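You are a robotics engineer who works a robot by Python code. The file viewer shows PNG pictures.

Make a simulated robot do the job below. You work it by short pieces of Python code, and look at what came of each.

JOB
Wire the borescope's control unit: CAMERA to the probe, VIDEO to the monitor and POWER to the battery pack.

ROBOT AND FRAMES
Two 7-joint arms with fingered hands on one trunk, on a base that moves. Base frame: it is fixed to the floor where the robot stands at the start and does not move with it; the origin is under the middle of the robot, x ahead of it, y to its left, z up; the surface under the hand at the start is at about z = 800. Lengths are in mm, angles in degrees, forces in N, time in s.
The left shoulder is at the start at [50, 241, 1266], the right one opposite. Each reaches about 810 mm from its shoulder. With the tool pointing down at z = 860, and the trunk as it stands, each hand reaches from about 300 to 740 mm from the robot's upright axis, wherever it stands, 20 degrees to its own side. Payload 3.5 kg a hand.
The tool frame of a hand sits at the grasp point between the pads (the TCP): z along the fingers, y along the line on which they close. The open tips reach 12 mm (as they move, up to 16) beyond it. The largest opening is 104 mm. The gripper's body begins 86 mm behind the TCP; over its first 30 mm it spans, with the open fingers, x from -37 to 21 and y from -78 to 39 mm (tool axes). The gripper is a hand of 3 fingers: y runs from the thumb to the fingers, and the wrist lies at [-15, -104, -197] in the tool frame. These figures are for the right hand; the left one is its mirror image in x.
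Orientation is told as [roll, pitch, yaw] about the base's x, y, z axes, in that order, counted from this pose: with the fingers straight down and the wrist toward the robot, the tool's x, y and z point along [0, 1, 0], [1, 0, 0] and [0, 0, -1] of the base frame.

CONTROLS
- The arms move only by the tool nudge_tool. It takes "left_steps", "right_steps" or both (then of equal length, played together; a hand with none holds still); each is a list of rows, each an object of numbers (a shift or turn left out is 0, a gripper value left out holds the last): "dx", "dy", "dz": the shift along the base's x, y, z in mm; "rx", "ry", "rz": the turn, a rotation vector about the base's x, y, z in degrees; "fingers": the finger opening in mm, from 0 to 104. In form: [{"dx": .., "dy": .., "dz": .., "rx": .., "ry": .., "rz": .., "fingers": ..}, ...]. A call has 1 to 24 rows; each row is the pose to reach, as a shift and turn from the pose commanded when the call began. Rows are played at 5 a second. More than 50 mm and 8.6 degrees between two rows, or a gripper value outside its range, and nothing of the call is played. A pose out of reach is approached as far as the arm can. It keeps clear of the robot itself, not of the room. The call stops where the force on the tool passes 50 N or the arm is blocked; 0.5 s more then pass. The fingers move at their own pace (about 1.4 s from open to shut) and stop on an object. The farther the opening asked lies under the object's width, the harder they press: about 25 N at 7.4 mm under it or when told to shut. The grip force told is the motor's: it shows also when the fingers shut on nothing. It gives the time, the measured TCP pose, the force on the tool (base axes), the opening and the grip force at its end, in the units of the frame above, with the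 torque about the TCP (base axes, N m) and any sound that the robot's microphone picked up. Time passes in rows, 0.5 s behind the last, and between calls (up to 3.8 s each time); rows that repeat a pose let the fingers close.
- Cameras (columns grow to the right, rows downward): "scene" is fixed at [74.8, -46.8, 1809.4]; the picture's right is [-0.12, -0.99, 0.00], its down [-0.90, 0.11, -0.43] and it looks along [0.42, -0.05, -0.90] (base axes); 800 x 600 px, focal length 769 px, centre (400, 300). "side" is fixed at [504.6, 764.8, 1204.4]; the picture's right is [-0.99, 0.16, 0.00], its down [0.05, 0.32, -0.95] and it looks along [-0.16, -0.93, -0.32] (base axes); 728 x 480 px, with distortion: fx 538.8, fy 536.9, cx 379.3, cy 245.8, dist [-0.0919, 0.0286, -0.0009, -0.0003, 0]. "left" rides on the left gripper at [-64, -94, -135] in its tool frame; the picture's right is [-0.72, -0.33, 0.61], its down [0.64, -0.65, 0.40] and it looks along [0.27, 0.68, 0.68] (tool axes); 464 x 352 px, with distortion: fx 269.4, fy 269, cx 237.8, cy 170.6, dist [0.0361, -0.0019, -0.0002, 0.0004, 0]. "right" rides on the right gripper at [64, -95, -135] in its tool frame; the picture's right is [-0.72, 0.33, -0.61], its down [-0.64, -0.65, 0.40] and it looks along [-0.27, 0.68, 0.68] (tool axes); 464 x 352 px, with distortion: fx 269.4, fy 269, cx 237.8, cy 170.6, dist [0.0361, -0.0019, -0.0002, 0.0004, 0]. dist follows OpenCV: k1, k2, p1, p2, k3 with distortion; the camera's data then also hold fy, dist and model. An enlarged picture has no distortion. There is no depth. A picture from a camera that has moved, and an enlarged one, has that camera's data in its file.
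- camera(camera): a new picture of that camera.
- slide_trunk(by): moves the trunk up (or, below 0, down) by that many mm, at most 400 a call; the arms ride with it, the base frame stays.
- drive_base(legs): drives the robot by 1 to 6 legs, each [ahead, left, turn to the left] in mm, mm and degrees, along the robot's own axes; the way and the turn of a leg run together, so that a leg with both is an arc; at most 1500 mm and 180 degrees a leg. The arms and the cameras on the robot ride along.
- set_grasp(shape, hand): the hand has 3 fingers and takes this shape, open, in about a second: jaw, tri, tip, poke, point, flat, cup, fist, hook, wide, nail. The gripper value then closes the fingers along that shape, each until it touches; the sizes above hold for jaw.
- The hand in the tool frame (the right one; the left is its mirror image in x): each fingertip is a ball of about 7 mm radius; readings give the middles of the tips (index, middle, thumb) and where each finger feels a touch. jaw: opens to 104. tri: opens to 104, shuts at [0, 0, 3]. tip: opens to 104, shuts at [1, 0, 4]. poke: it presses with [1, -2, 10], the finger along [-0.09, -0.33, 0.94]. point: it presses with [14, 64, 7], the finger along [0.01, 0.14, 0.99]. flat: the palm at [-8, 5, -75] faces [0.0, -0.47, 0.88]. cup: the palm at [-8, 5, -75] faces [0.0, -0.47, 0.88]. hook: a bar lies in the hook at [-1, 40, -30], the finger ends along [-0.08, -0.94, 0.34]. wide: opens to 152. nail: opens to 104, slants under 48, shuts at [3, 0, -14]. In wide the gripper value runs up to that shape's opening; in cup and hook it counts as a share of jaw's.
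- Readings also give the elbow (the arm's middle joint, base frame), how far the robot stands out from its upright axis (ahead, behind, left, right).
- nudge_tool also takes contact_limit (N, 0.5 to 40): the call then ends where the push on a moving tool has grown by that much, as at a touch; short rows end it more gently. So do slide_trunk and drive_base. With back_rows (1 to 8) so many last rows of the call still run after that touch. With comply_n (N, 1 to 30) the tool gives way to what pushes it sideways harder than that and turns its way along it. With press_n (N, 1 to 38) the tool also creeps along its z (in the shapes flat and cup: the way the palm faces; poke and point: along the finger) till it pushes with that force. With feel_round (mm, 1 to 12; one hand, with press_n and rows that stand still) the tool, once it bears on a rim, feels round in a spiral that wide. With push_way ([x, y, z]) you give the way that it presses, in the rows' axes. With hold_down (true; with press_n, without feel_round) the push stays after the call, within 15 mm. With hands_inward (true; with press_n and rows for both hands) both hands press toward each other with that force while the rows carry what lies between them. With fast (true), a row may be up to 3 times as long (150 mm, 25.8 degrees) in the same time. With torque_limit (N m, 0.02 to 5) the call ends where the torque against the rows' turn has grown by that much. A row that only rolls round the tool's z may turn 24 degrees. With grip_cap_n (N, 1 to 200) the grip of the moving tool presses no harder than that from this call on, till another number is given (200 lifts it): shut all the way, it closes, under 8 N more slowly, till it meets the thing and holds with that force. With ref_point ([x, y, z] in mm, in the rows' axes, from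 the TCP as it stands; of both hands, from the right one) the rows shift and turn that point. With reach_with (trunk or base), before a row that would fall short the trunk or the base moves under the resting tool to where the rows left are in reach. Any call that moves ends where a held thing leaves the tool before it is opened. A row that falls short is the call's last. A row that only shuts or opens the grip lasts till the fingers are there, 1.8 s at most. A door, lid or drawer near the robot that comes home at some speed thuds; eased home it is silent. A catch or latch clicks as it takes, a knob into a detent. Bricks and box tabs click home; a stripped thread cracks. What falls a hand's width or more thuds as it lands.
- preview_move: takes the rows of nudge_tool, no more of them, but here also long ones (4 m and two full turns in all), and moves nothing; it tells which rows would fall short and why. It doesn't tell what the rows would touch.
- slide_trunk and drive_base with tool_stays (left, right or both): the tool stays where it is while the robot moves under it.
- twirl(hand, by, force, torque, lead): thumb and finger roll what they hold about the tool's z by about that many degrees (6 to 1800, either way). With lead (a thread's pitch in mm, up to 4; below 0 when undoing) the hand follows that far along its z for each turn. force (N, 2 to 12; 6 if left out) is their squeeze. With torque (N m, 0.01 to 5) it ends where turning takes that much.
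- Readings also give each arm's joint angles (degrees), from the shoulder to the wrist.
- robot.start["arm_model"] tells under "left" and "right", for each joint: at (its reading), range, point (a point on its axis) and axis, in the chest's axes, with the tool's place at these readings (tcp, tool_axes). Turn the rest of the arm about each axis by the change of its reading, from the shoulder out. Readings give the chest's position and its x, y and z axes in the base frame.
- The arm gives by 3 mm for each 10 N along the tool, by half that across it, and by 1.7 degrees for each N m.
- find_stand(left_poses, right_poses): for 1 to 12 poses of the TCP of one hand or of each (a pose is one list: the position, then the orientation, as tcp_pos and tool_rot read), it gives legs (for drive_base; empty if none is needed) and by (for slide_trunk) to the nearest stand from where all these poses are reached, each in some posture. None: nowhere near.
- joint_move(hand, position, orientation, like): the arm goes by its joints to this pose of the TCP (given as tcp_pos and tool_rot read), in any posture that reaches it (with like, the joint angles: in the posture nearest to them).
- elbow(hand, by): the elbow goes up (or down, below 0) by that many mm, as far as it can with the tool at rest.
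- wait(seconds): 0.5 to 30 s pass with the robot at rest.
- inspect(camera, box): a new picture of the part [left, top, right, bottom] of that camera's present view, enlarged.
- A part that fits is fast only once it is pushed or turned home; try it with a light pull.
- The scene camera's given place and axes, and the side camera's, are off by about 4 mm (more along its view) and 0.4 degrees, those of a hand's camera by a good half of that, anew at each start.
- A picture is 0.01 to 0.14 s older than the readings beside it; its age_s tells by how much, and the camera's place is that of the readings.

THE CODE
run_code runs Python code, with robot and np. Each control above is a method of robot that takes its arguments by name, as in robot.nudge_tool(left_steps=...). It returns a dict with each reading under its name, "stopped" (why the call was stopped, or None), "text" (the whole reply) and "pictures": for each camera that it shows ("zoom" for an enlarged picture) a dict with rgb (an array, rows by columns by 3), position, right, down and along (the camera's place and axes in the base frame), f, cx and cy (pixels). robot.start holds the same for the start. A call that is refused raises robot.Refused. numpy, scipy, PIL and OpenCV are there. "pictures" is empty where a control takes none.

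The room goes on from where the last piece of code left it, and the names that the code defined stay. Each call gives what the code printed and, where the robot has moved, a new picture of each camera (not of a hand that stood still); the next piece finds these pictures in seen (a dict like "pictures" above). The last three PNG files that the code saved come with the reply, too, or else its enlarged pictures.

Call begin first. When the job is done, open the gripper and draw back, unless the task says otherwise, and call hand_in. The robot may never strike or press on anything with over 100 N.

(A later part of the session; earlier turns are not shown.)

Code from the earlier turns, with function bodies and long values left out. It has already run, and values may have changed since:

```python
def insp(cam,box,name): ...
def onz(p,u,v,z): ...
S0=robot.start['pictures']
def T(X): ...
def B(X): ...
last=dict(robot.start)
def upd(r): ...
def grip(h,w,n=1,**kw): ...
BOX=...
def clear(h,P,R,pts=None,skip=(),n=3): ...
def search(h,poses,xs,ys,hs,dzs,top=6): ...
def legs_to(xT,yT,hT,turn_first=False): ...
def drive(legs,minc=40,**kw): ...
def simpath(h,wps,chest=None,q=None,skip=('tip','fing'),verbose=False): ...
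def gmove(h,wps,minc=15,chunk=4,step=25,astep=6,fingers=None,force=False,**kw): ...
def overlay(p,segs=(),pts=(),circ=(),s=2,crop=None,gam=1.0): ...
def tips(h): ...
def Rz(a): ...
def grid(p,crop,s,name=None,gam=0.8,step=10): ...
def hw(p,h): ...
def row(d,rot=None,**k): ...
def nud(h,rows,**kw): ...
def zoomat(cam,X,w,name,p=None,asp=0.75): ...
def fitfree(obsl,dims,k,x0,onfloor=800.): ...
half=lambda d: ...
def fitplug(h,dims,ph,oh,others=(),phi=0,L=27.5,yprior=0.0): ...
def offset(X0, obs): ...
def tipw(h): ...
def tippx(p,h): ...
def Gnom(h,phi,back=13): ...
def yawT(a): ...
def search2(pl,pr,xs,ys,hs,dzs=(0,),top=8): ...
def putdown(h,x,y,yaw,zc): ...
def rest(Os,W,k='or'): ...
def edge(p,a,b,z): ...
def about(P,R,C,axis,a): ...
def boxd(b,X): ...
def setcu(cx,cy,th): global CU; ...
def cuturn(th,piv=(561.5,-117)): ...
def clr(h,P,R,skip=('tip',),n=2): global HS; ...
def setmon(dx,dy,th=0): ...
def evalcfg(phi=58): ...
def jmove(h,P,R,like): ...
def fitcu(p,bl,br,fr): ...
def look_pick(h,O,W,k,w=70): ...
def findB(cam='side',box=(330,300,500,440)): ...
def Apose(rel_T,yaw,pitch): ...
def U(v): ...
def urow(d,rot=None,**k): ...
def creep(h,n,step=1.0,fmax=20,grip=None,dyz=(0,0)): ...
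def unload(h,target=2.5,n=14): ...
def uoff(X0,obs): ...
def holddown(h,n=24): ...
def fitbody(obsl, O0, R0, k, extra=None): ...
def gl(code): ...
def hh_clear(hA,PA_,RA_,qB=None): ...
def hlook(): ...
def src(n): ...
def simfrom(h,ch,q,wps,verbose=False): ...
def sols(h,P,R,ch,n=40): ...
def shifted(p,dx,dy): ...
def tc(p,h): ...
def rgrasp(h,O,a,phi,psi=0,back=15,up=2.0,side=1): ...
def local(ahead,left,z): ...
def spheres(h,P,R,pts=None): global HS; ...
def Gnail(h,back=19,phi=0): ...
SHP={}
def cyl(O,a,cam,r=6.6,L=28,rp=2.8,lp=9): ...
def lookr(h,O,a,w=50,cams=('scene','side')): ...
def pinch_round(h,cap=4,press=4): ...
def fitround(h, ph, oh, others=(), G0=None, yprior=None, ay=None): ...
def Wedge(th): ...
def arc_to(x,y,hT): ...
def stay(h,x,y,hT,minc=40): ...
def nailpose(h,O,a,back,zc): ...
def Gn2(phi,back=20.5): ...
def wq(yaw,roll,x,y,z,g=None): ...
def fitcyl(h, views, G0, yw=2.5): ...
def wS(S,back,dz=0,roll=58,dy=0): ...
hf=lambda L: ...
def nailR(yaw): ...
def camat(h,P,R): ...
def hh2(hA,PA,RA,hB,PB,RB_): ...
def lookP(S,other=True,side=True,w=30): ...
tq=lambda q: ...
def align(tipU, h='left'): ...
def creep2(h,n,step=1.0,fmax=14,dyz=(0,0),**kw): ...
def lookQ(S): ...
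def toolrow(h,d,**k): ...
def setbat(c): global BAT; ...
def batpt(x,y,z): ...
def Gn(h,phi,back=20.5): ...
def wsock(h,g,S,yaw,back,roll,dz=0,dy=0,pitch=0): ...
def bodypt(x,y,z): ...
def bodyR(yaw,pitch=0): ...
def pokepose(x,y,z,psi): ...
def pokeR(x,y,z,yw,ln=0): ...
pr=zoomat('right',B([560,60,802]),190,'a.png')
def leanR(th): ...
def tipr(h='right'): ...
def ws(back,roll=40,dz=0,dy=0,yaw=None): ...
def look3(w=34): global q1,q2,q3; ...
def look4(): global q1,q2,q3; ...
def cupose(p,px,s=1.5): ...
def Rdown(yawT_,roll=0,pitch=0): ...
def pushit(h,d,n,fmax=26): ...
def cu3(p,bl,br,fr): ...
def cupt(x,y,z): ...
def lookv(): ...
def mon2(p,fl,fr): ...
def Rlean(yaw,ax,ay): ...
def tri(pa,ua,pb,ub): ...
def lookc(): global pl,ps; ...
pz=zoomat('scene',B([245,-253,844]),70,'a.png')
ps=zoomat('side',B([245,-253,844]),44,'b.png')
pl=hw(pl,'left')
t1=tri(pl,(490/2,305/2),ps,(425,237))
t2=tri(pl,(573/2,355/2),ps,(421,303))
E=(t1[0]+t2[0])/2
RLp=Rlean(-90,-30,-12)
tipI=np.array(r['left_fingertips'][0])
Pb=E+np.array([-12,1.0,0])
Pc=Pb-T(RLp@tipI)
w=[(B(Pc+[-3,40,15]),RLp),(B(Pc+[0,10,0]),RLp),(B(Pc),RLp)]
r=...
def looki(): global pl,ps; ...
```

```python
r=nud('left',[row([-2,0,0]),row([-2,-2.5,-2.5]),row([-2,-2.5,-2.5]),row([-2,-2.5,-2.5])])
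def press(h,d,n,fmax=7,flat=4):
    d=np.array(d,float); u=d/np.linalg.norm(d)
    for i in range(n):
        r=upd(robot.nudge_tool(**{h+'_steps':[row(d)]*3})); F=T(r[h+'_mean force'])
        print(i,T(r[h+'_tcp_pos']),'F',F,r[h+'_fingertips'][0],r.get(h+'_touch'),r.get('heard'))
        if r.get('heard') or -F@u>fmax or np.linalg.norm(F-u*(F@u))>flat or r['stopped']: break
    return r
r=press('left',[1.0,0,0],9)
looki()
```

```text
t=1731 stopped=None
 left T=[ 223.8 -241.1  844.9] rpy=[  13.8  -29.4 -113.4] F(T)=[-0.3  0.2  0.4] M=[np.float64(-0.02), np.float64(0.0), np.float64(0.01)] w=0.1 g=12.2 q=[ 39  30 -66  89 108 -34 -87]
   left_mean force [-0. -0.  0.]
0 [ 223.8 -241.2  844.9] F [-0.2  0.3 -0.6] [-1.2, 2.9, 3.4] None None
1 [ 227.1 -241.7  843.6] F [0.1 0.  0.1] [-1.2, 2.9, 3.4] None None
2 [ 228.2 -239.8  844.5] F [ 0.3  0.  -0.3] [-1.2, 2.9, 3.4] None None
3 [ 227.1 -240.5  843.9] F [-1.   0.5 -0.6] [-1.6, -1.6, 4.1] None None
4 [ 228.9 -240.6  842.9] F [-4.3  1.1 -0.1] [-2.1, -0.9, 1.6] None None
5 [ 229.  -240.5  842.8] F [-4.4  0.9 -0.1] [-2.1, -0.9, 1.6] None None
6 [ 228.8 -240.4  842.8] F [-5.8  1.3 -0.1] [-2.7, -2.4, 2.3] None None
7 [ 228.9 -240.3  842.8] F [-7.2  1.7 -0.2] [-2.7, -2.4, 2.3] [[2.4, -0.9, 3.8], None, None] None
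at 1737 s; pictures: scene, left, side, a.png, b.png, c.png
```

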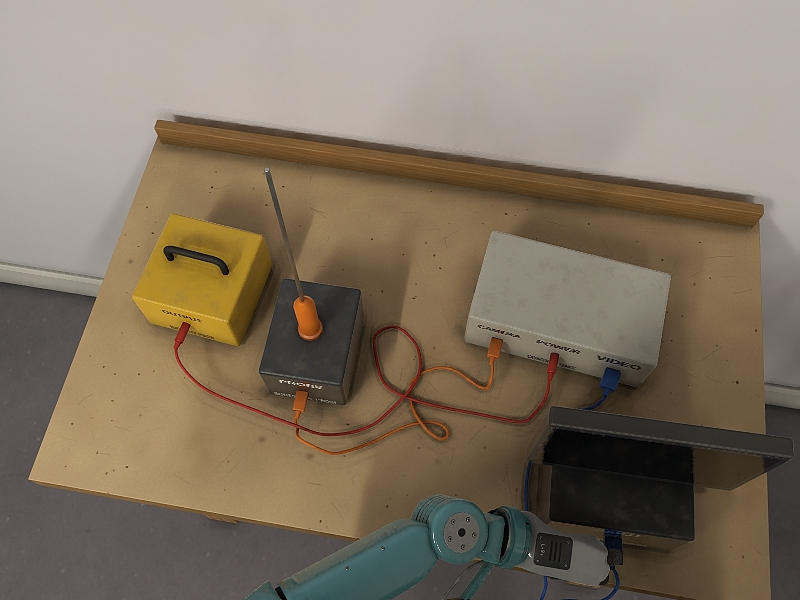

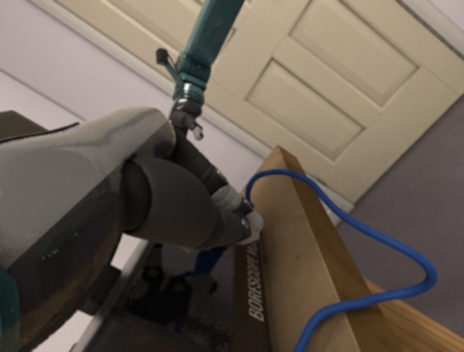

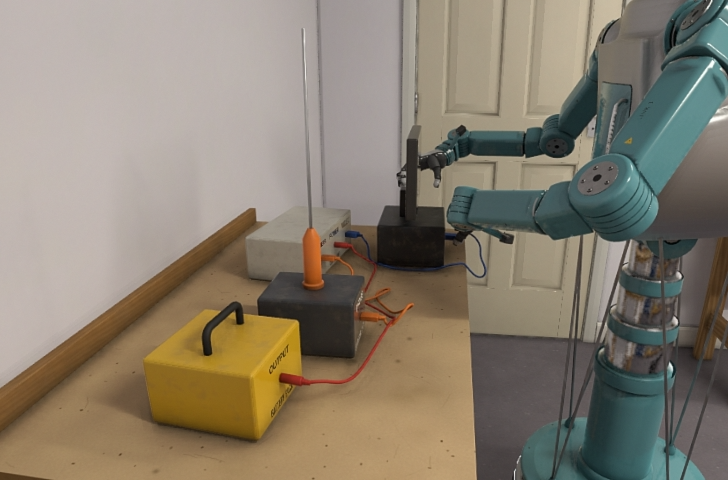

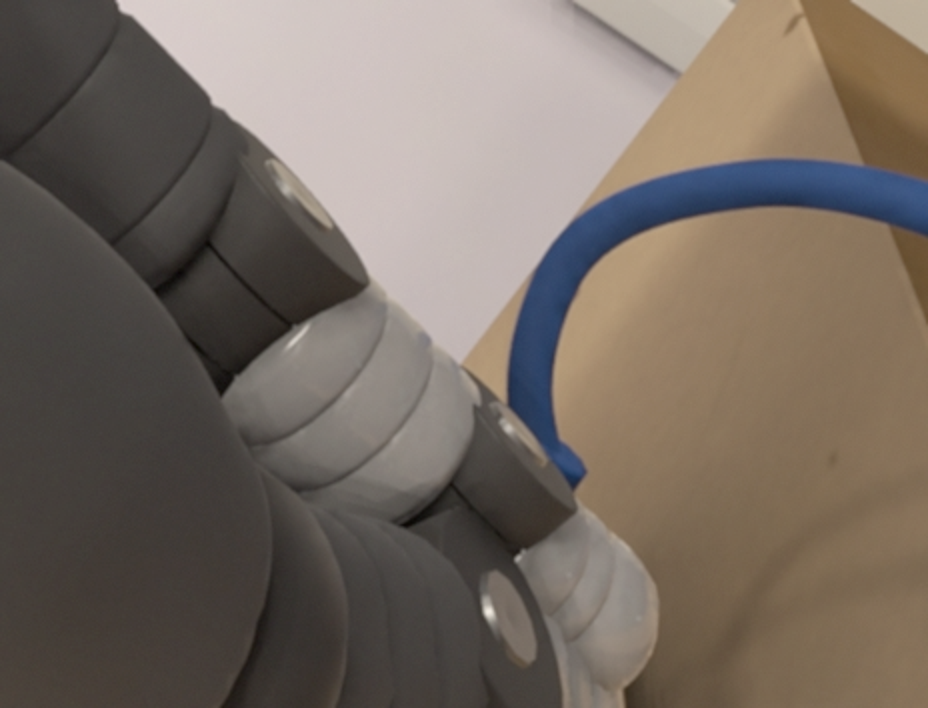

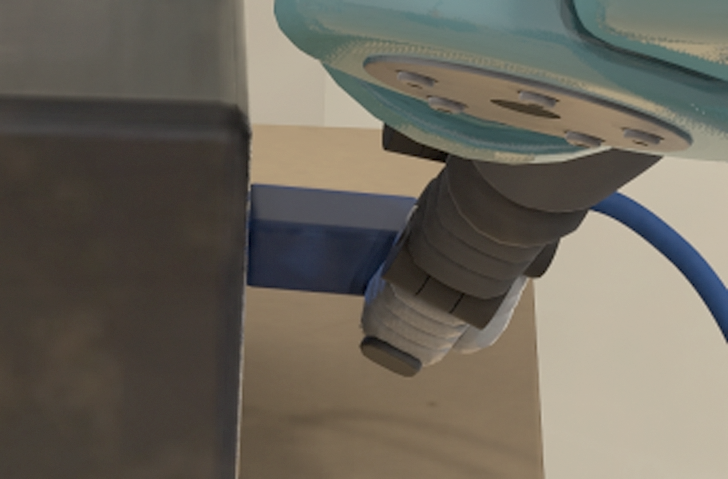

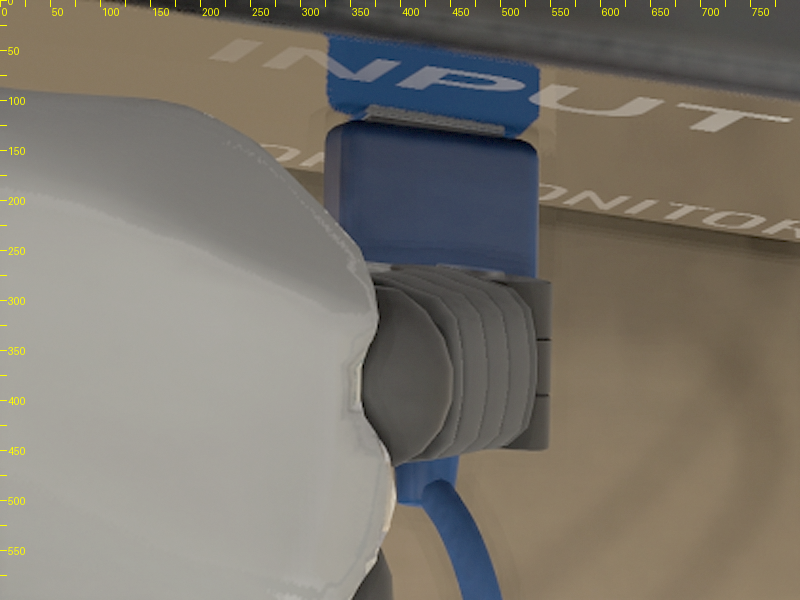

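```python
r=nud('left',[row([-2,0.3,0]),row([-4,1,0]),row([-7,2,0]),row([-9,6,0]),row([-10,20,5]),row([-12,45,15])])
r=gmove('left',[(B([205,-130,900]),RLp)])
pl=zoomat('left',B([245,-253,844]),80,'a.png'); overlay(pl,s=2,gam=0.7).save('a.png')
ps=zoomat('side',B([245,-253,844]),44,'b.png'); overlay(ps,s=1,gam=0.7).save('b.png')
pz=zoomat('scene',B([245,-253,844]),70,'c.png'); grid(pz,(0,0,800,600),1,'c.png',gam=0.6,step=25)
```

```text
t=1739 stopped=None
 left T=[ 222.2 -195.7  859.4] rpy=[  13.5  -29.3 -113.4] F(T)=[0.6 0.5 0.6] M=[np.float64(0.01), np.float64(0.04), np.float64(-0.01)] w=0.1 g=11.9 q=[ 38  38 -63  94 112 -36 -89]
sim (('hand/mon', 70), ('tip/mon', 36), np.float64(0.0), array([ 35,  51, -58, 104, 118, -40, -90]))
t=1740 stopped=None
 left T=[ 204.6 -131.5  899.9] rpy=[  13.7  -29.2 -113.5] F(T)=[ 0.5 -0.7 -0.9] M=[np.float64(-0.02), np.float64(-0.02), np.float64(-0.01)] w=0.1 g=11.6 q=[ 36  51 -59 105 118 -39 -90]
 clear [('tip/mon', 59), ('fing/mon', 66), ('tip/table', 87)] elbow [ -10.8  237.8 1078.4]
at 1741 s; pictures: scene, left, side, a.png, b.png, c.png
```

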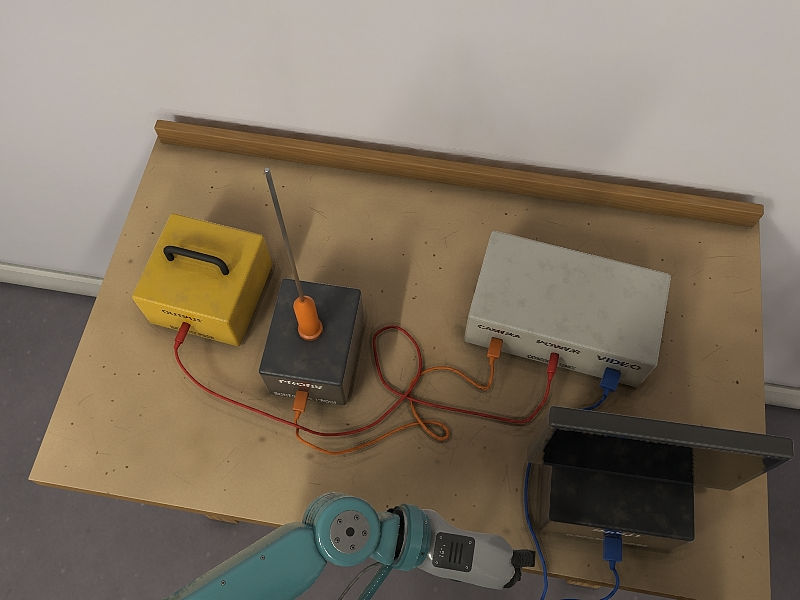

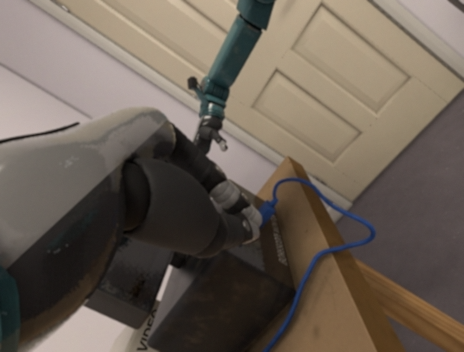

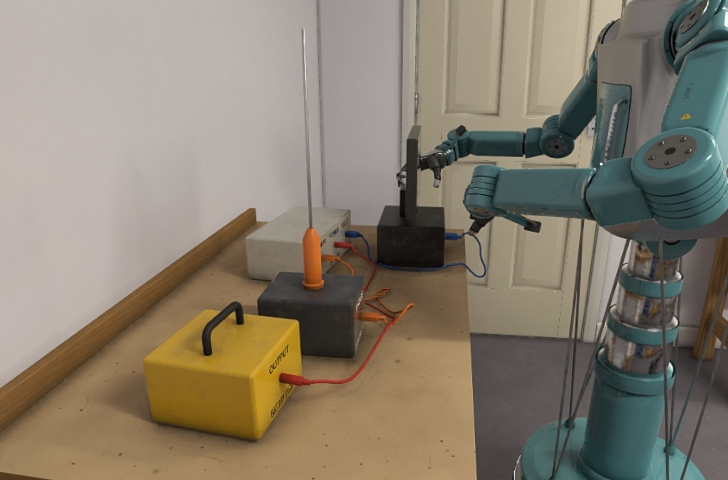

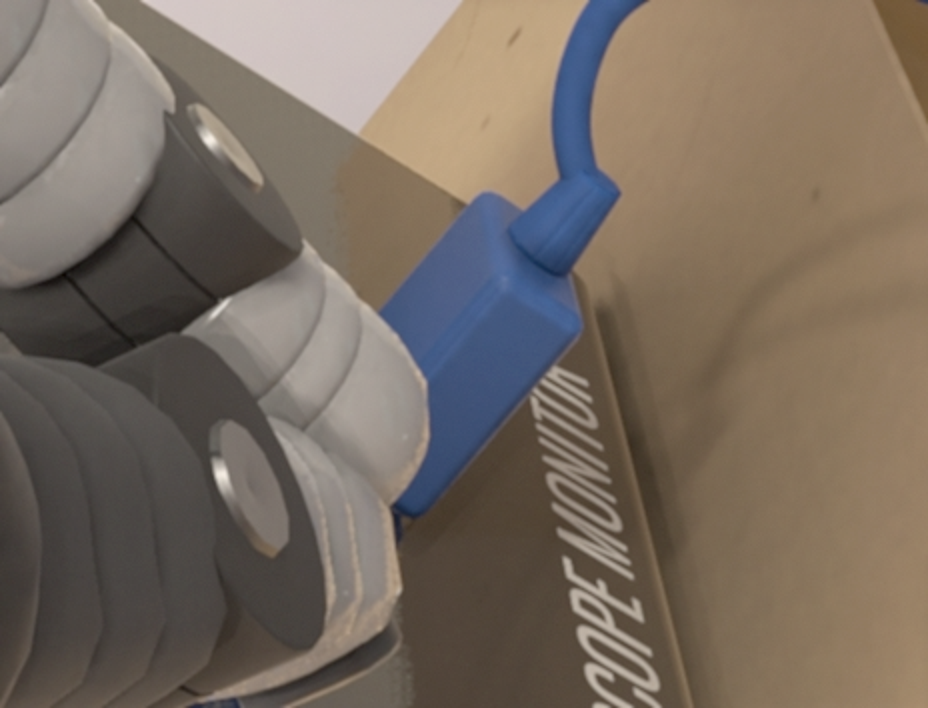

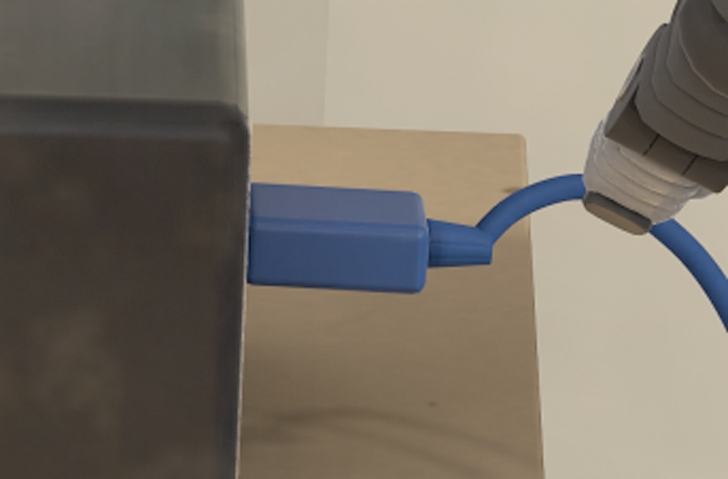

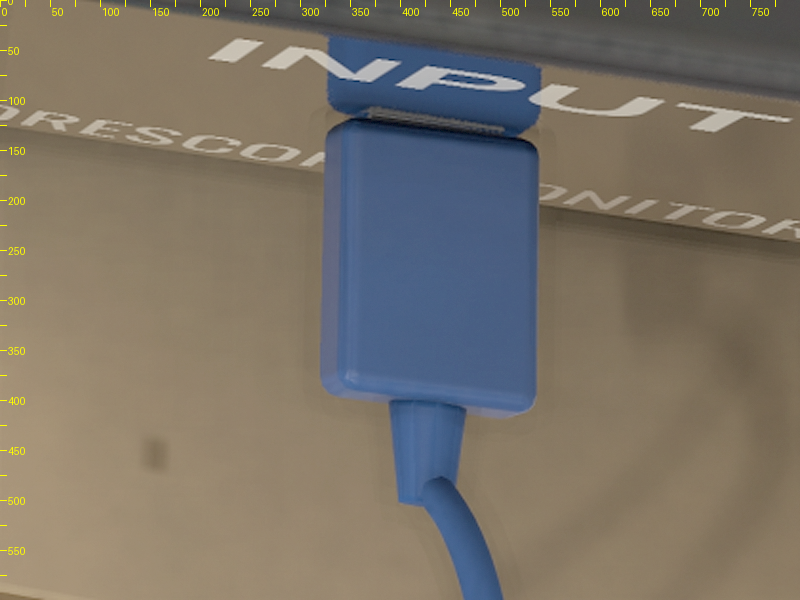

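```python
r=gmove('left',[(B([190,-60,960]),Rlean(-75,-15,-8)),(B([200,60,1060]),Rdown(-35))])
BOX['blloop']=(150,262,-275,-170,765,870)
SHP['right']='tip'
RV=Rlean(99,25,0); Pt=np.array([440,-250,843.]); PV=Pt-T(RV@np.array([0,5,4.])); print(PV)
poses=[(B(PV+[5,-110,60]),RV),(B(PV+[-2,-10,0]),RV),(B(PV+[8,0,0]),RV)]
res=search('right',poses,(-140,-80),(-560,-450,-340,-222),(-15,0,20,40),(0,),top=10)
```

```text
sim (('hand/screen', 122), ('tip/mon', 70), np.float64(0.0), array([ 63,  87, -56, 135,  81, -56,  15]))
t=1745 stopped=None
 left T=[ 198.3   62.  1059. ] rpy=[  0.   -0.2 -51.6] F(T)=[-0.  -0.2  0.1] M=[np.float64(0.01), np.float64(0.02), np.float64(-0.02)] w=0.1 g=11.6 q=[ 59  88 -53 136  81 -56  15]
 clear [('fing/screen', 190), ('tip/screen', 212), ('hand/screen', 217)] elbow [ -90.7  317.7 1248.9]
[ 440.8 -256.2  844.5]
89 (-80, -560, 40, 0) (188, 'table') [(array([ 23,  28, -13,  87,  79, -59, -61]), ('fore/screen', 157), 133), (array([ 49,  28, -62,  59, 116, -29, -78]), ('fore/screen', 89), 148), (array([ 51,  25, -60,  53, 117, -32, -81]), ('fore/screen', 91), 138)]
89 (-80, -450, 40, 0) (141, 'blloop') [(array([  7,  38,   0,  95,  91, -62, -68]), ('fore/screen', 157), 168), (array([ 37,  46, -56,  79, 120, -29, -81]), ('fore/screen', 89), 201), (array([ 39,  44, -55,  75, 120, -31, -81]), ('fore/screen', 92), 194)]
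86 (-80, -340, 40, 0) (87, 'blloop') [(array([-12,  51,  11,  96, 112, -60, -83]), ('fore/screen', 156), 214), (array([ 18,  58, -39,  87, 130, -35, -93]), ('fore/screen', 86), 233), (array([ 21,  57, -41,  84, 129, -36, -93]), ('fore/screen', 88), 231)]
79 (-140, -450, 40, 0) (182, 'blloop') [(array([ 22,  48, -17,  79, 108, -57, -78]), ('fore/screen', 157), 212), (array([ 41,  39, -48,  60, 122, -43, -89]), ('fore/screen', 82), 181), (array([ 44,  36, -48,  54, 121, -45, -91]), ('fore/screen', 79), 173)]
76 (-80, -340, 20, 0) (99, 'blloop') [(array([ 31,  39, -27,  79, 104, -67, -81]), ('fore/screen', 154), 183), (array([ 45,  32, -57,  65, 118, -48, -90]), ('fore/screen', 78), 157), (array([ 49,  30, -62,  60, 123, -47, -92]), ('fore/screen', 76), 154)]
73 (-140, -340, 40, 0) (134, 'blloop') [(array([  4,  51,   4,  79, 112, -68, -86]), ('fore/screen', 150), 216), (array([ 28,  53, -41,  70, 131, -46, -97]), ('fore/screen', 76), 224), (array([ 31,  51, -41,  66, 130, -48, -97]), ('fore/screen', 73), 217)]
67 (-80, -450, 20, 0) (131, 'blloop') [(array([ 50,  35, -58,  74, 114, -48, -78]), ('fore/screen', 157), 174), (array([ 53,  14, -62,  48, 116, -45, -89]), ('fore/screen', 81), 104), (array([ 55,  10, -60,  39, 117, -47, -93]), ('fore/screen', 76), 94)]
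63 (-80, -222, 40, 0) (79, 'blloop') [(array([ 22,  94, -71,  87,  10,  54,  38]), ('fore/screen', 148), 276), (array([  70,   77, -122,   86,   21,   41,   30]), ('fore/screen', 79), 276), (array([ -8,  54,  -3,  84, 122, -55, -98]), ('fore/screen', 63), 218)]
61 (-80, -222, 20, 0) (80, 'blloop') [(array([ 23,  49, -17,  75, 114, -76, -92]), ('fore/screen', 138), 218), (array([  39,   46,  -54,   70,  128,  -54, -100]), ('fore/screen', 66), 204), (array([  41,   44,  -54,   66,  128,  -56, -100]), ('fore/screen', 61), 196)]
46 (-140, -222, 40, 0) (128, 'blloop') [(array([ -11,   59,   14,   70,  126,  -77, -102]), ('fore/screen', 129), 237), (array([   5,   52,   -6,   69,  122,  -64, -101]), ('fore/screen', 51), 217), (array([  20,   64,  -40,   66,  149,  -54, -113]), ('fore/screen', 55), 246)]
at 1745 s; pictures: scene, left, side
```

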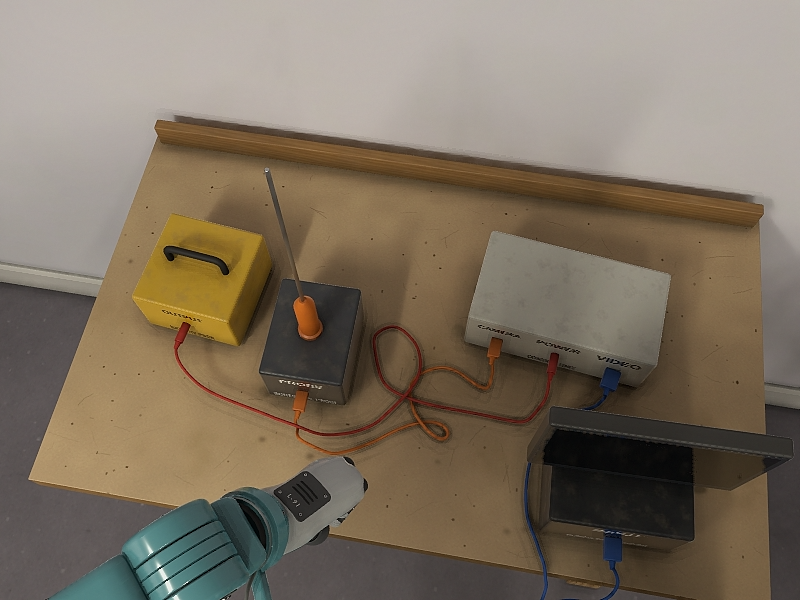

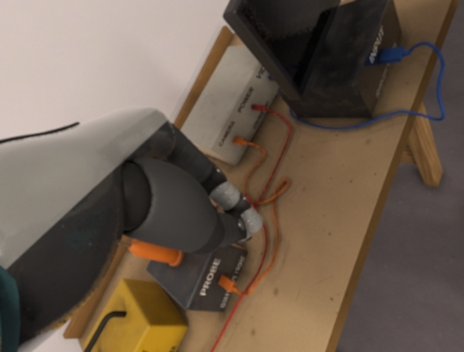

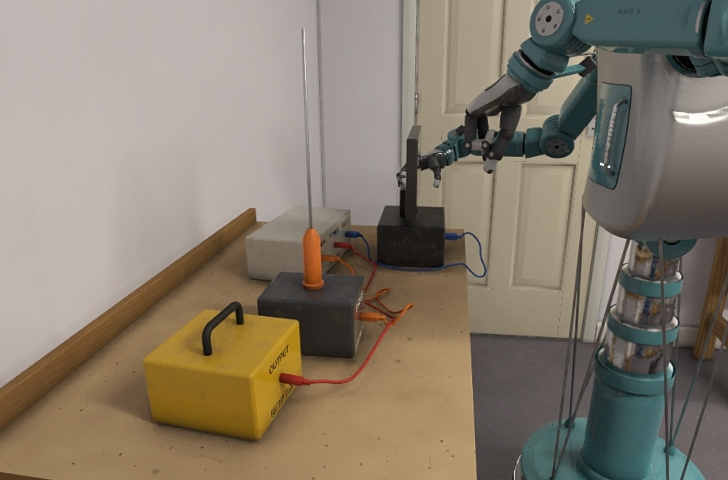

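```python
SHP.pop('right',None)
r=gmove('right',[(B([280,-600,1000]),Rlean(15,30,0)),(bodypt(400,-400,1060),bodyR(35))])
if r is not None:
    r=upd(robot.set_grasp(shape='tip',hand='right')); r=grip('right',0,2,grip_cap_n=12); print(r['right_fingertips'])
    r=drive(legs_to(-180,-450,0))
if r is not None: r=drive(legs_to(-95,-450,40,turn_first=True))
if r is not None:
    w=[(B([450,-470,960]),RV),(B(PV+[5,-110,60]),RV),(B(PV+[0,-45,12]),RV),(B(PV+[-2,-10,0]),RV),(B(PV+[8,0,0]),RV)]
    print(simpath('right',w,verbose=True))
```

```text
sim (('hand/table', 212), ('tip/table', 131), np.float64(0.3), array([  1,  68,  22, 116,  87, -79, -16]))
t=1750 stopped=None
 right T=[ 223.4 -619.8 1059.6] rpy=[ 0.  -0.2 18.4] F(T)=[-0.6 -0.1 -0.5] M=[np.float64(-0.02), np.float64(0.01), np.float64(0.0)] w=70.1 g=0.2 q=[  1  68  22 116  86 -79 -16]
 clear [('fing/screen', 211), ('tip/screen', 239), ('hand/screen', 246)] elbow [-105.9 -741.5 1145.2]
[[2.1, 2.2, 3.3], [-9.4, -4.2, -48.8], [-1.3, -7.4, 3.4]]
legs [[  -1.5 -228.     0. ]] {'left': ('fing/screen', 88), 'right': ('fing/screen', 239), 'torso': ('blloop', 171)}
base [-177.5 -445.4    0. ] 0.40000000000000213 None
legs [[  0.    0.   39.6]
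 [ 60.2 -56.6   0. ]] {'left': ('fing/screen', 105), 'right': ('fing/screen', 87), 'torso': ('blloop', 148)}
base [ -97.5 -455.2    0. ] 39.400000000000006 None
[ 463.2 -504.2 1047.9] [ -1  64  23 116  87 -77 -21] 0 ('hand/screen', 161) ('fing/screen', 141) [ 280.8 -812.3 1130.2]
[ 461.3 -499.3 1035.4] [ -2  61  24 115  88 -76 -27] 0 ('hand/screen', 155) ('fing/screen', 135) [ 272.4 -809.5 1114.4]
[ 459.4 -494.4 1022.8] [ -3  58  24 113  90 -75 -34] 0 ('hand/screen', 150) ('fing/screen', 130) [ 264.3 -806.1 1100.2]
[ 457.6 -489.5 1010.2] [ -3  55  23 111  91 -74 -40] 0 ('hand/screen', 146) ('fing/screen', 126) [ 257.  -801.9 1087.5]
[ 455.7 -484.6  997.7] [ -3  52  23 109  94 -73 -47] 0 ('hand/screen', 143) ('fing/screen', 122) [ 250.6 -796.6 1075.8]
[ 453.8 -479.8  985.1] [ -3  50  22 106  96 -73 -54] 0 ('hand/screen', 142) ('fing/screen', 118) [ 245.3 -790.4 1065.1]
[ 451.9 -474.9  972.6] [ -2  47  21 103  99 -74 -61] 0 ('hand/screen', 141) ('fing/screen', 114) [ 241.3 -783.2 1055.4]
[ 450. -470.  960.] [ -1  45  19 100 101 -75 -68] 0 ('hand/screen', 140) ('fing/screen', 111) [ 238.6 -774.9 1046.5]
[ 449.2 -449.2  948.9] [  2  44  15  99  99 -73 -68] 0 ('hand/screen', 124) ('fing/screen', 98) [ 242.1 -763.6 1040.3]
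[ 448.3 -428.5  937.8] [  4  42  11  98  96 -71 -68] 0 ('hand/screen', 109) ('fing/screen', 88) [ 245.5 -751.2 1034. ]
[ 447.5 -407.7  926.7] [  7  40   8  97  94 -69 -67] 0 ('hand/screen', 97) ('tip/mon', 77) [ 248.6 -737.7 1027.8]
[ 446.6 -386.9  915.6] [ 10  38   4  95  92 -67 -67] 0 ('hand/screen', 86) ('tip/mon', 56) [ 251.3 -723.1 1021.8]
[ 445.8 -366.2  904.5] [ 12  36   1  93  89 -66 -68] 0 ('hand/screen', 79) ('tip/mon', 39) [ 253.7 -707.6 1016.3]
[ 444.5 -349.9  892.5] [ 14  34  -2  90  87 -65 -68] 0 ('hand/screen', 75) ('tip/mon', 30) [ 254.1 -694.5 1011.5]
[ 443.3 -333.7  880.5] [ 16  32  -4  88  86 -63 -69] 0 ('hand/mon', 71) ('fing/mon', 24) [ 254.5 -680.9 1007.3]
[ 442.  -317.4  868.5] [ 18  30  -6  85  84 -62 -71] 0 ('hand/mon', 54) ('fing/mon', 23) [ 254.7 -666.8 1003.7]
[ 440.8 -301.2  856.5] [ 20  27  -7  81  83 -61 -72] 0 ('hand/mon', 40) ('fing/cu', 15) [ 254.9 -652.2 1000.8]
[ 439.8 -283.7  850.5] [ 22  25  -9  79  82 -60 -73] 0 ('hand/mon', 35) ('fing/mon', 15) [ 256.5 -637.5  999.6]
[ 438.8 -266.2  844.5] [ 24  23 -10  76  81 -59 -73] 0 ('hand/mon', 30) ('tip/blv', 0) [ 257.9 -622.5  999.2]
[ 448.8 -256.2  844.5] [ 27  22 -11  72  81 -59 -75] 0 ('hand/cu', 25) ('tip/blv', -11) [ 265.6 -609.1 1003.8]
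(('hand/cu', 25), ('tip/blv', -11), np.float64(0.0), array([ 27,  22, -11,  72,  81, -59, -75]))
at 1761 s; pictures: scene, right, left, side
```

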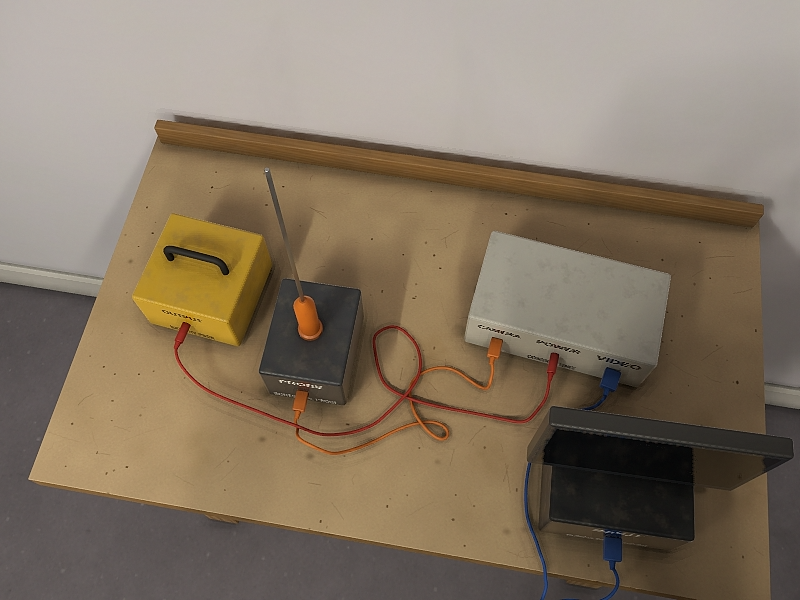

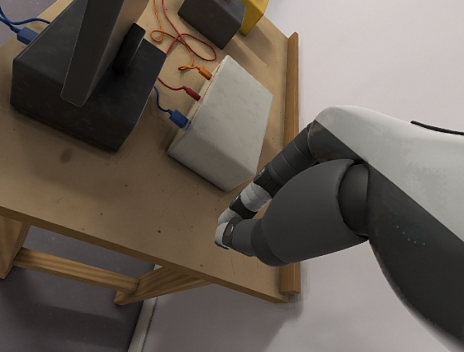

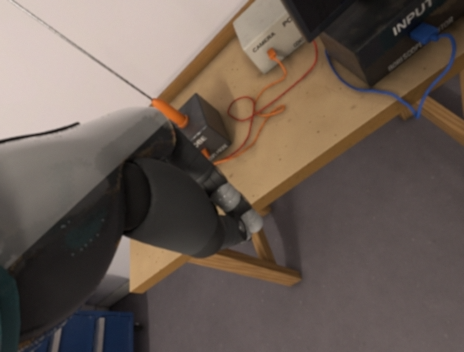

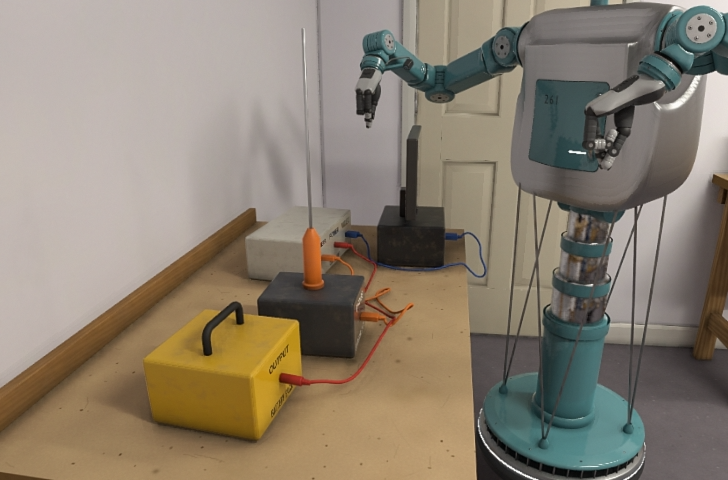

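```python
r=gmove('right',w[:2])
if r is not None: r=gmove('right',w[2:3],contact_limit=2,step=12)
def lookV():
    global pr,ps,pz
    pr=zoomat('right',B([455,-245,844]),100,'a.png'); pr=hw(pr,'right'); overlay(pr,s=2,gam=0.7).save('a.png')
    ps=zoomat('side',B([455,-245,844]),44,'b.png'); overlay(ps,circ=tips('right'),s=1,gam=0.7).save('b.png')
    pz=zoomat('scene',cupt(-90,-81,844),70,'c.png'); overlay(pz,circ=tips('right'),s=1,gam=0.7).save('c.png')
lookV()
```

```text
sim (('hand/screen', 79), ('tip/mon', 39), np.float64(0.0), array([ 12,  36,   1,  93,  89, -66, -68]))
t=1766 stopped=None
 right T=[ 445.2 -365.6  904.6] rpy=[ -4.  -24.4  83.3] F(T)=[-0.5  0.2  0.1] M=[np.float64(0.0), np.float64(0.01), np.float64(0.03)] w=0.0 g=11.9 q=[ 12  36   1  93  89 -66 -67]
 clear [('tip/mon', 38), ('fing/mon', 41), ('tip/cu', 69)] elbow [ 254.7 -709.4 1014.5]
sim (('hand/mon', 40), ('fing/cu', 15), np.float64(0.0), array([ 20,  27,  -7,  82,  83, -61, -72]))
t=1770 stopped=None
 right T=[ 441.8 -301.9  854.6] rpy=[ -4.1 -25.   83.2] F(T)=[ 1.   0.3 -0.9] M=[np.float64(-0.01), np.float64(0.01), np.float64(-0.02)] w=0.0 g=11.8 q=[ 20  27  -7  81  84 -61 -73]
 clear [('fing/cu', 14), ('fing/mon', 17), ('tip/cu', 26)] elbow [ 252.5 -653.2  999.4]
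at 1772 s; pictures: scene, right, side, a.png, b.png, c.png
```

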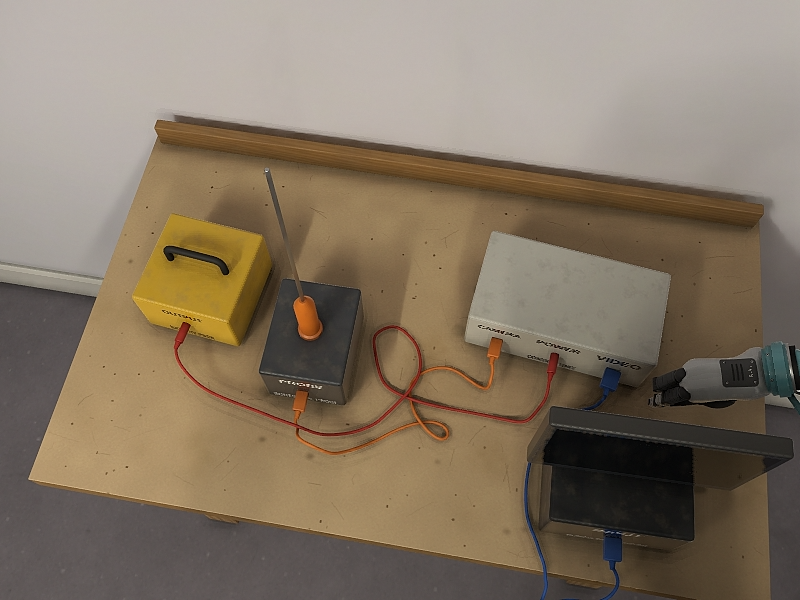

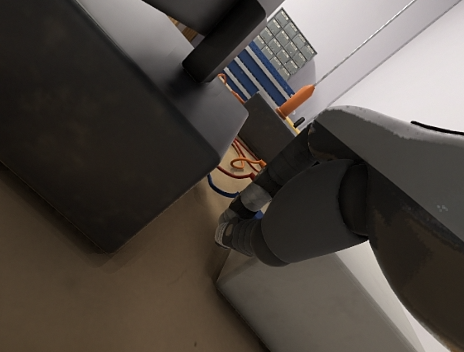

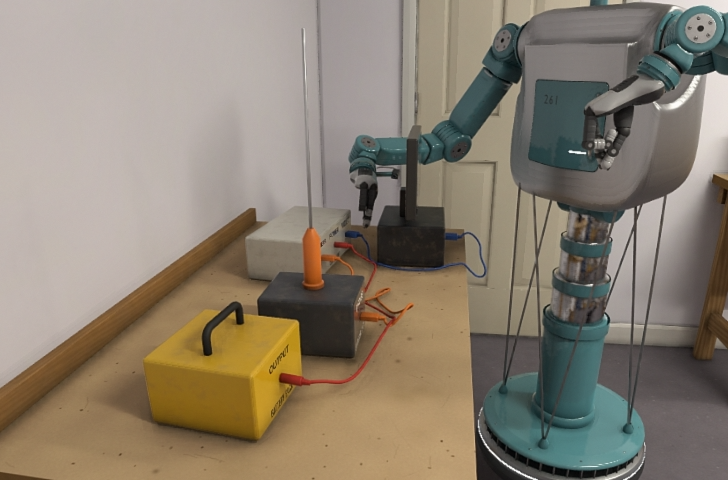

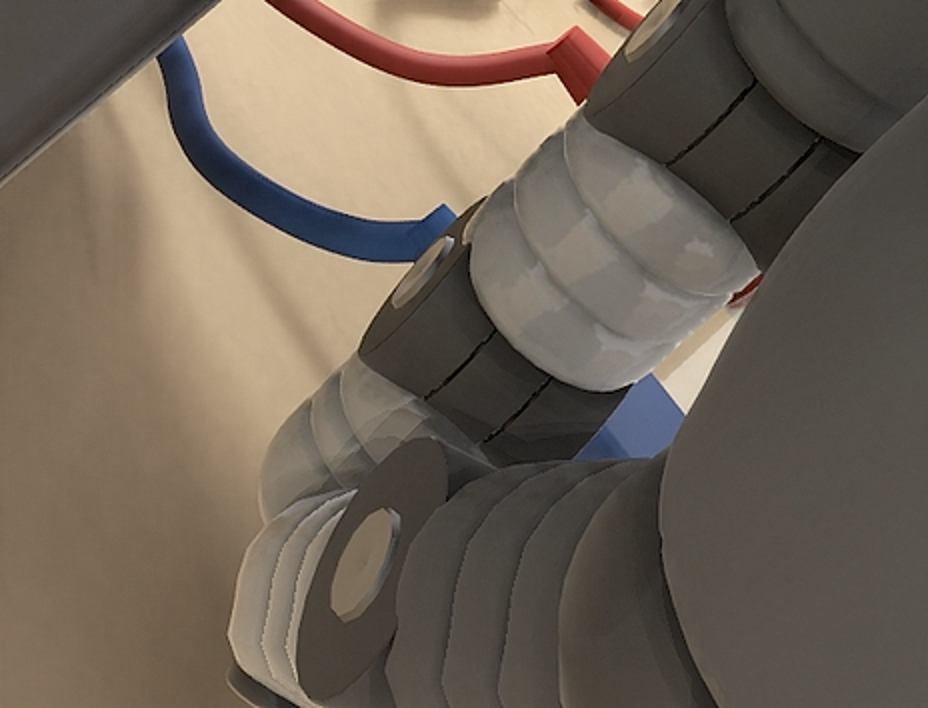

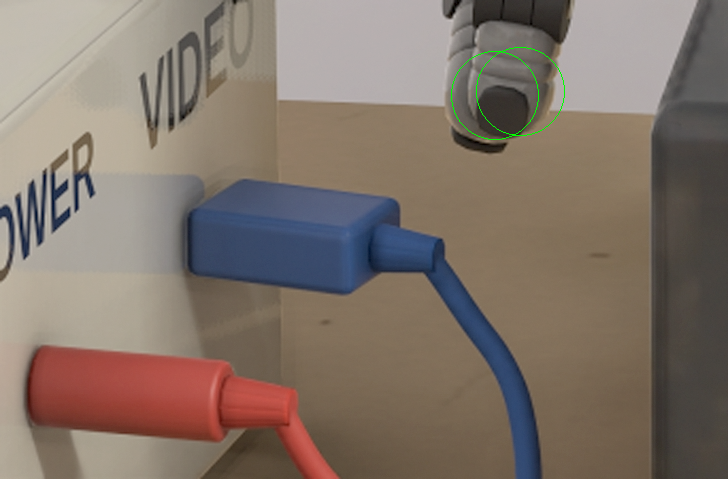

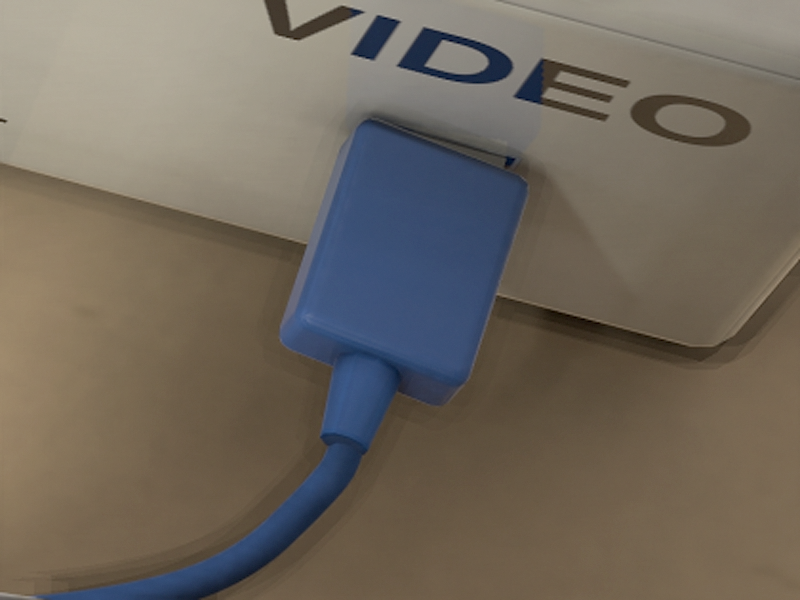

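```python
t1=tri(pz,(471,380),ps,(400,200)); t0=tri(pz,(298,318),ps,(350,228)); t3=tri(pz,(279,343),ps,(350,294)); print(t1,t0,t3)
E=t1[0]-np.array([0,0,5.0])
tipI=np.array(last['right_fingertips'][0]); print(tipI)
ax_=Rz(-13)@np.array([1.,0,0]); lt=Rz(-13)@np.array([0,1.,0])
Pb=E-ax_*12.5-lt*5+np.array([-2,0,1]); Pc=Pb-T(RV@tipI); print(E,Pb,Pc, clear('right',B(Pc),RV,None,n=5))
r=gmove('right',[(B(Pc),RV)],contact_limit=1.8,step=10)
lookV()
```

```text
(array([ 449.9, -249.4,  848.8]), 1.1) (array([ 453.9, -229.2,  850.3]), 1.8) (array([ 454.3, -229.4,  839.8]), 1.4)
[2.5 3.7 3.7]
[ 449.9 -249.4  843.8] [ 434.6 -251.5  844.8] [ 437.7 -256.   846.7] [('tip/blv', -4), ('fing/blv', 6), ('fing/mon', 13), ('fing/cu', 18), ('tip/cu', 22)]
sim (('cam/screen', 28), ('tip/blv', -4), np.float64(0.0), array([ 25,  22, -11,  76,  79, -59, -72]))
t=1777 stopped=None
 right T=[ 437.  -256.   848.5] rpy=[ -4.3 -24.6  83.3] F(T)=[-0.4  0.1  0.4] M=[np.float64(0.03), np.float64(0.03), np.float64(0.0)] w=0.0 g=12.1 q=[ 25  22 -11  76  79 -59 -72]
 clear [('tip/blv', -3), ('fing/blv', 7), ('fing/mon', 13)] elbow [ 259.7 -614.5  997.6]
at 1778 s; pictures: scene, right, side, a.png, b.png, c.png
```

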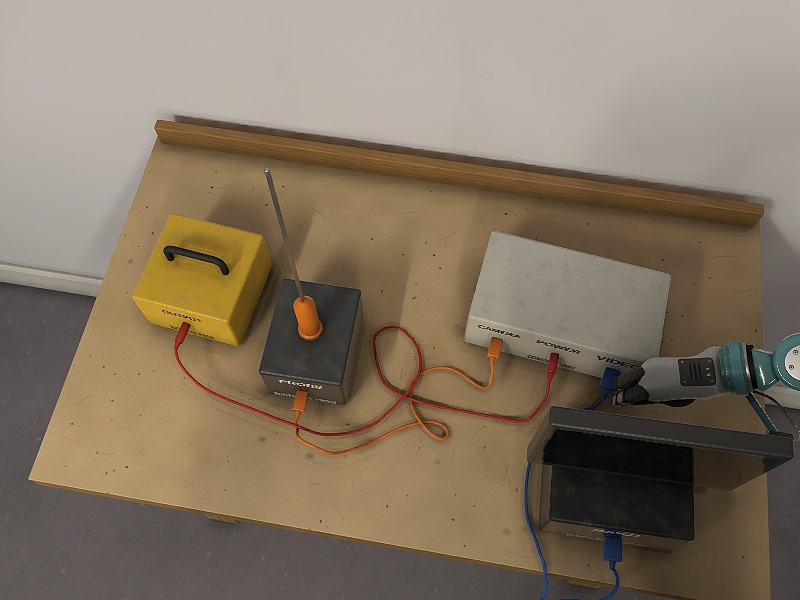

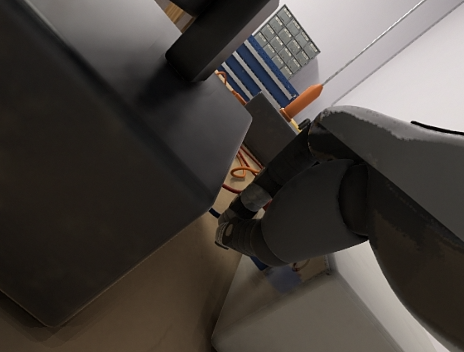

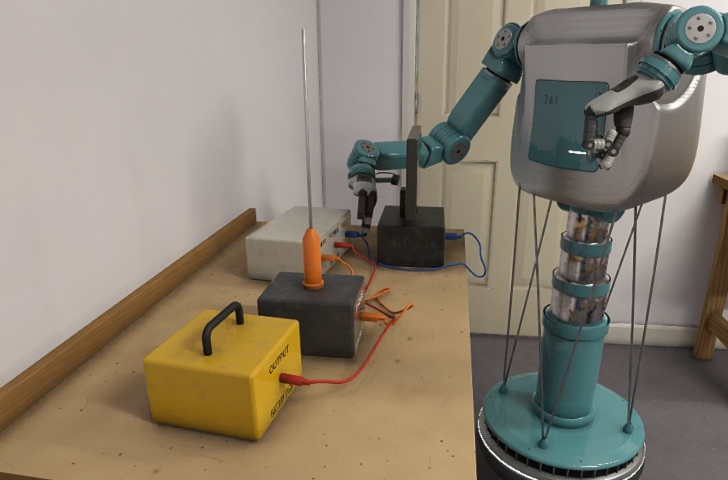

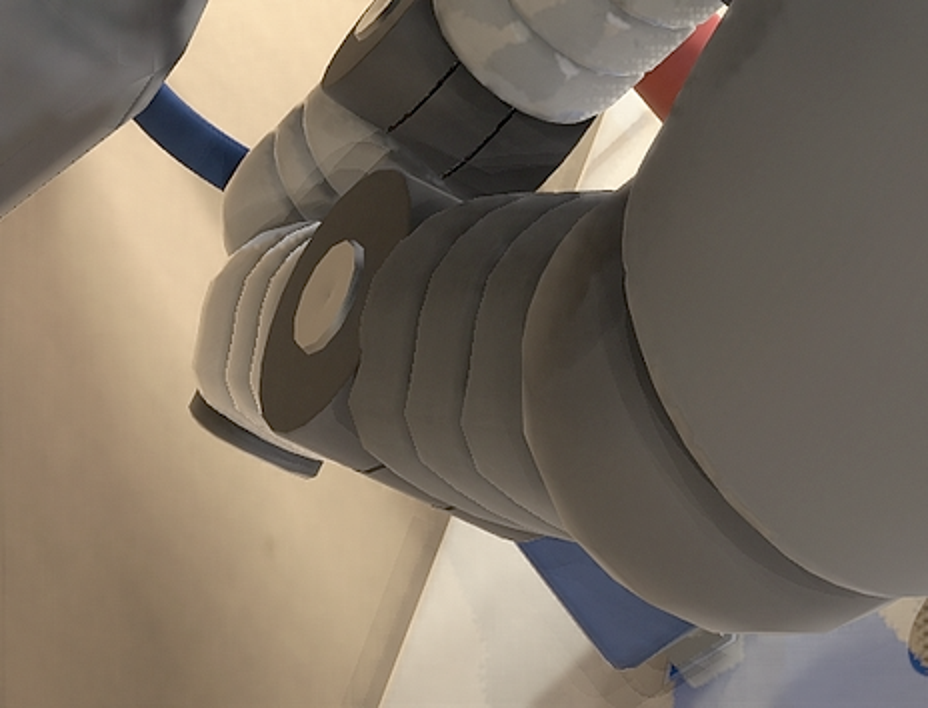

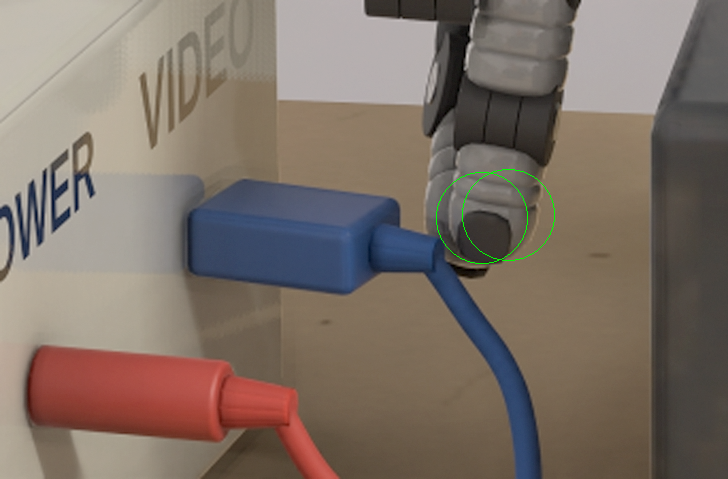

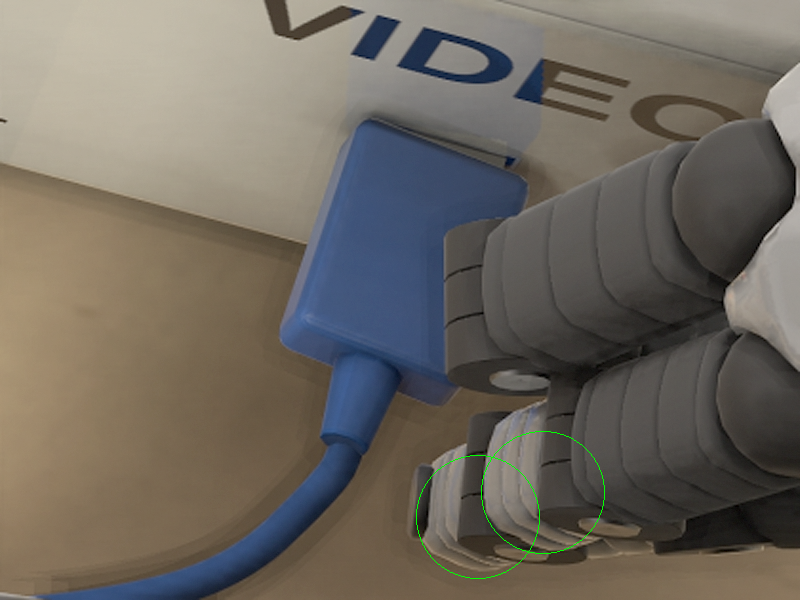

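```python
d=lt*5.3+np.array([0,0,-1.0])
r=nud('right',[row(d*0.5),row(d),row(d),row(d),row(d)],contact_limit=1.8)
r=press('right',ax_*1.0,10,fmax=4.5,flat=3)
lookV()
```

```text
t=1781 stopped=None
 right T=[ 438.7 -251.1  845.9] rpy=[ -4.5 -24.7  83.3] F(T)=[0.1 1.  0.1] M=[np.float64(0.0), np.float64(-0.05), np.float64(-0.01)] w=0.0 g=11.7 q=[ 26  22 -11  75  79 -58 -72]
   right_mean force [0.2 0.2 0.2]
0 [ 439.3 -251.   846.9] F [ 0.3 -0.2 -0.2] [2.5, 3.7, 3.7] None None
1 [ 440.5 -250.6  845.6] F [0.2 0.1 0.1] [2.5, 3.7, 3.7] None None
2 [ 441.  -251.6  846.3] F [0.5 0.3 0. ] [2.5, 3.7, 3.7] None None
3 [ 443.5 -252.2  846.2] F [-0.1 -0.4  0.2] [1.6, 4.6, 4.1] None None
4 [ 444.8 -251.6  846.3] F [-0.4 -0.8 -0.1] [3.0, -1.9, 1.5] None None
5 [ 444.4 -252.2  845.8] F [-2.1 -2.  -0.8] [3.0, -1.9, 1.5] None None
6 [ 444.9 -252.4  845.9] F [-2.2 -2.1 -0.8] [3.0, -1.9, 1.5] None None
7 [ 446.8 -252.5  847.4] F [-1.4 -2.1  0.1] [3.0, -1.9, 1.5] None None
8 [ 447.1 -253.3  846.9] F [-1.8 -2.3  0. ] [3.0, -2.8, 2.2] None None
9 [ 447.7 -253.6  847.1] F [-1.8 -2.  -0.2] [3.0, -2.8, 2.2] None None
at 1791 s; pictures: scene, right, side, a.png, b.png, c.png
```

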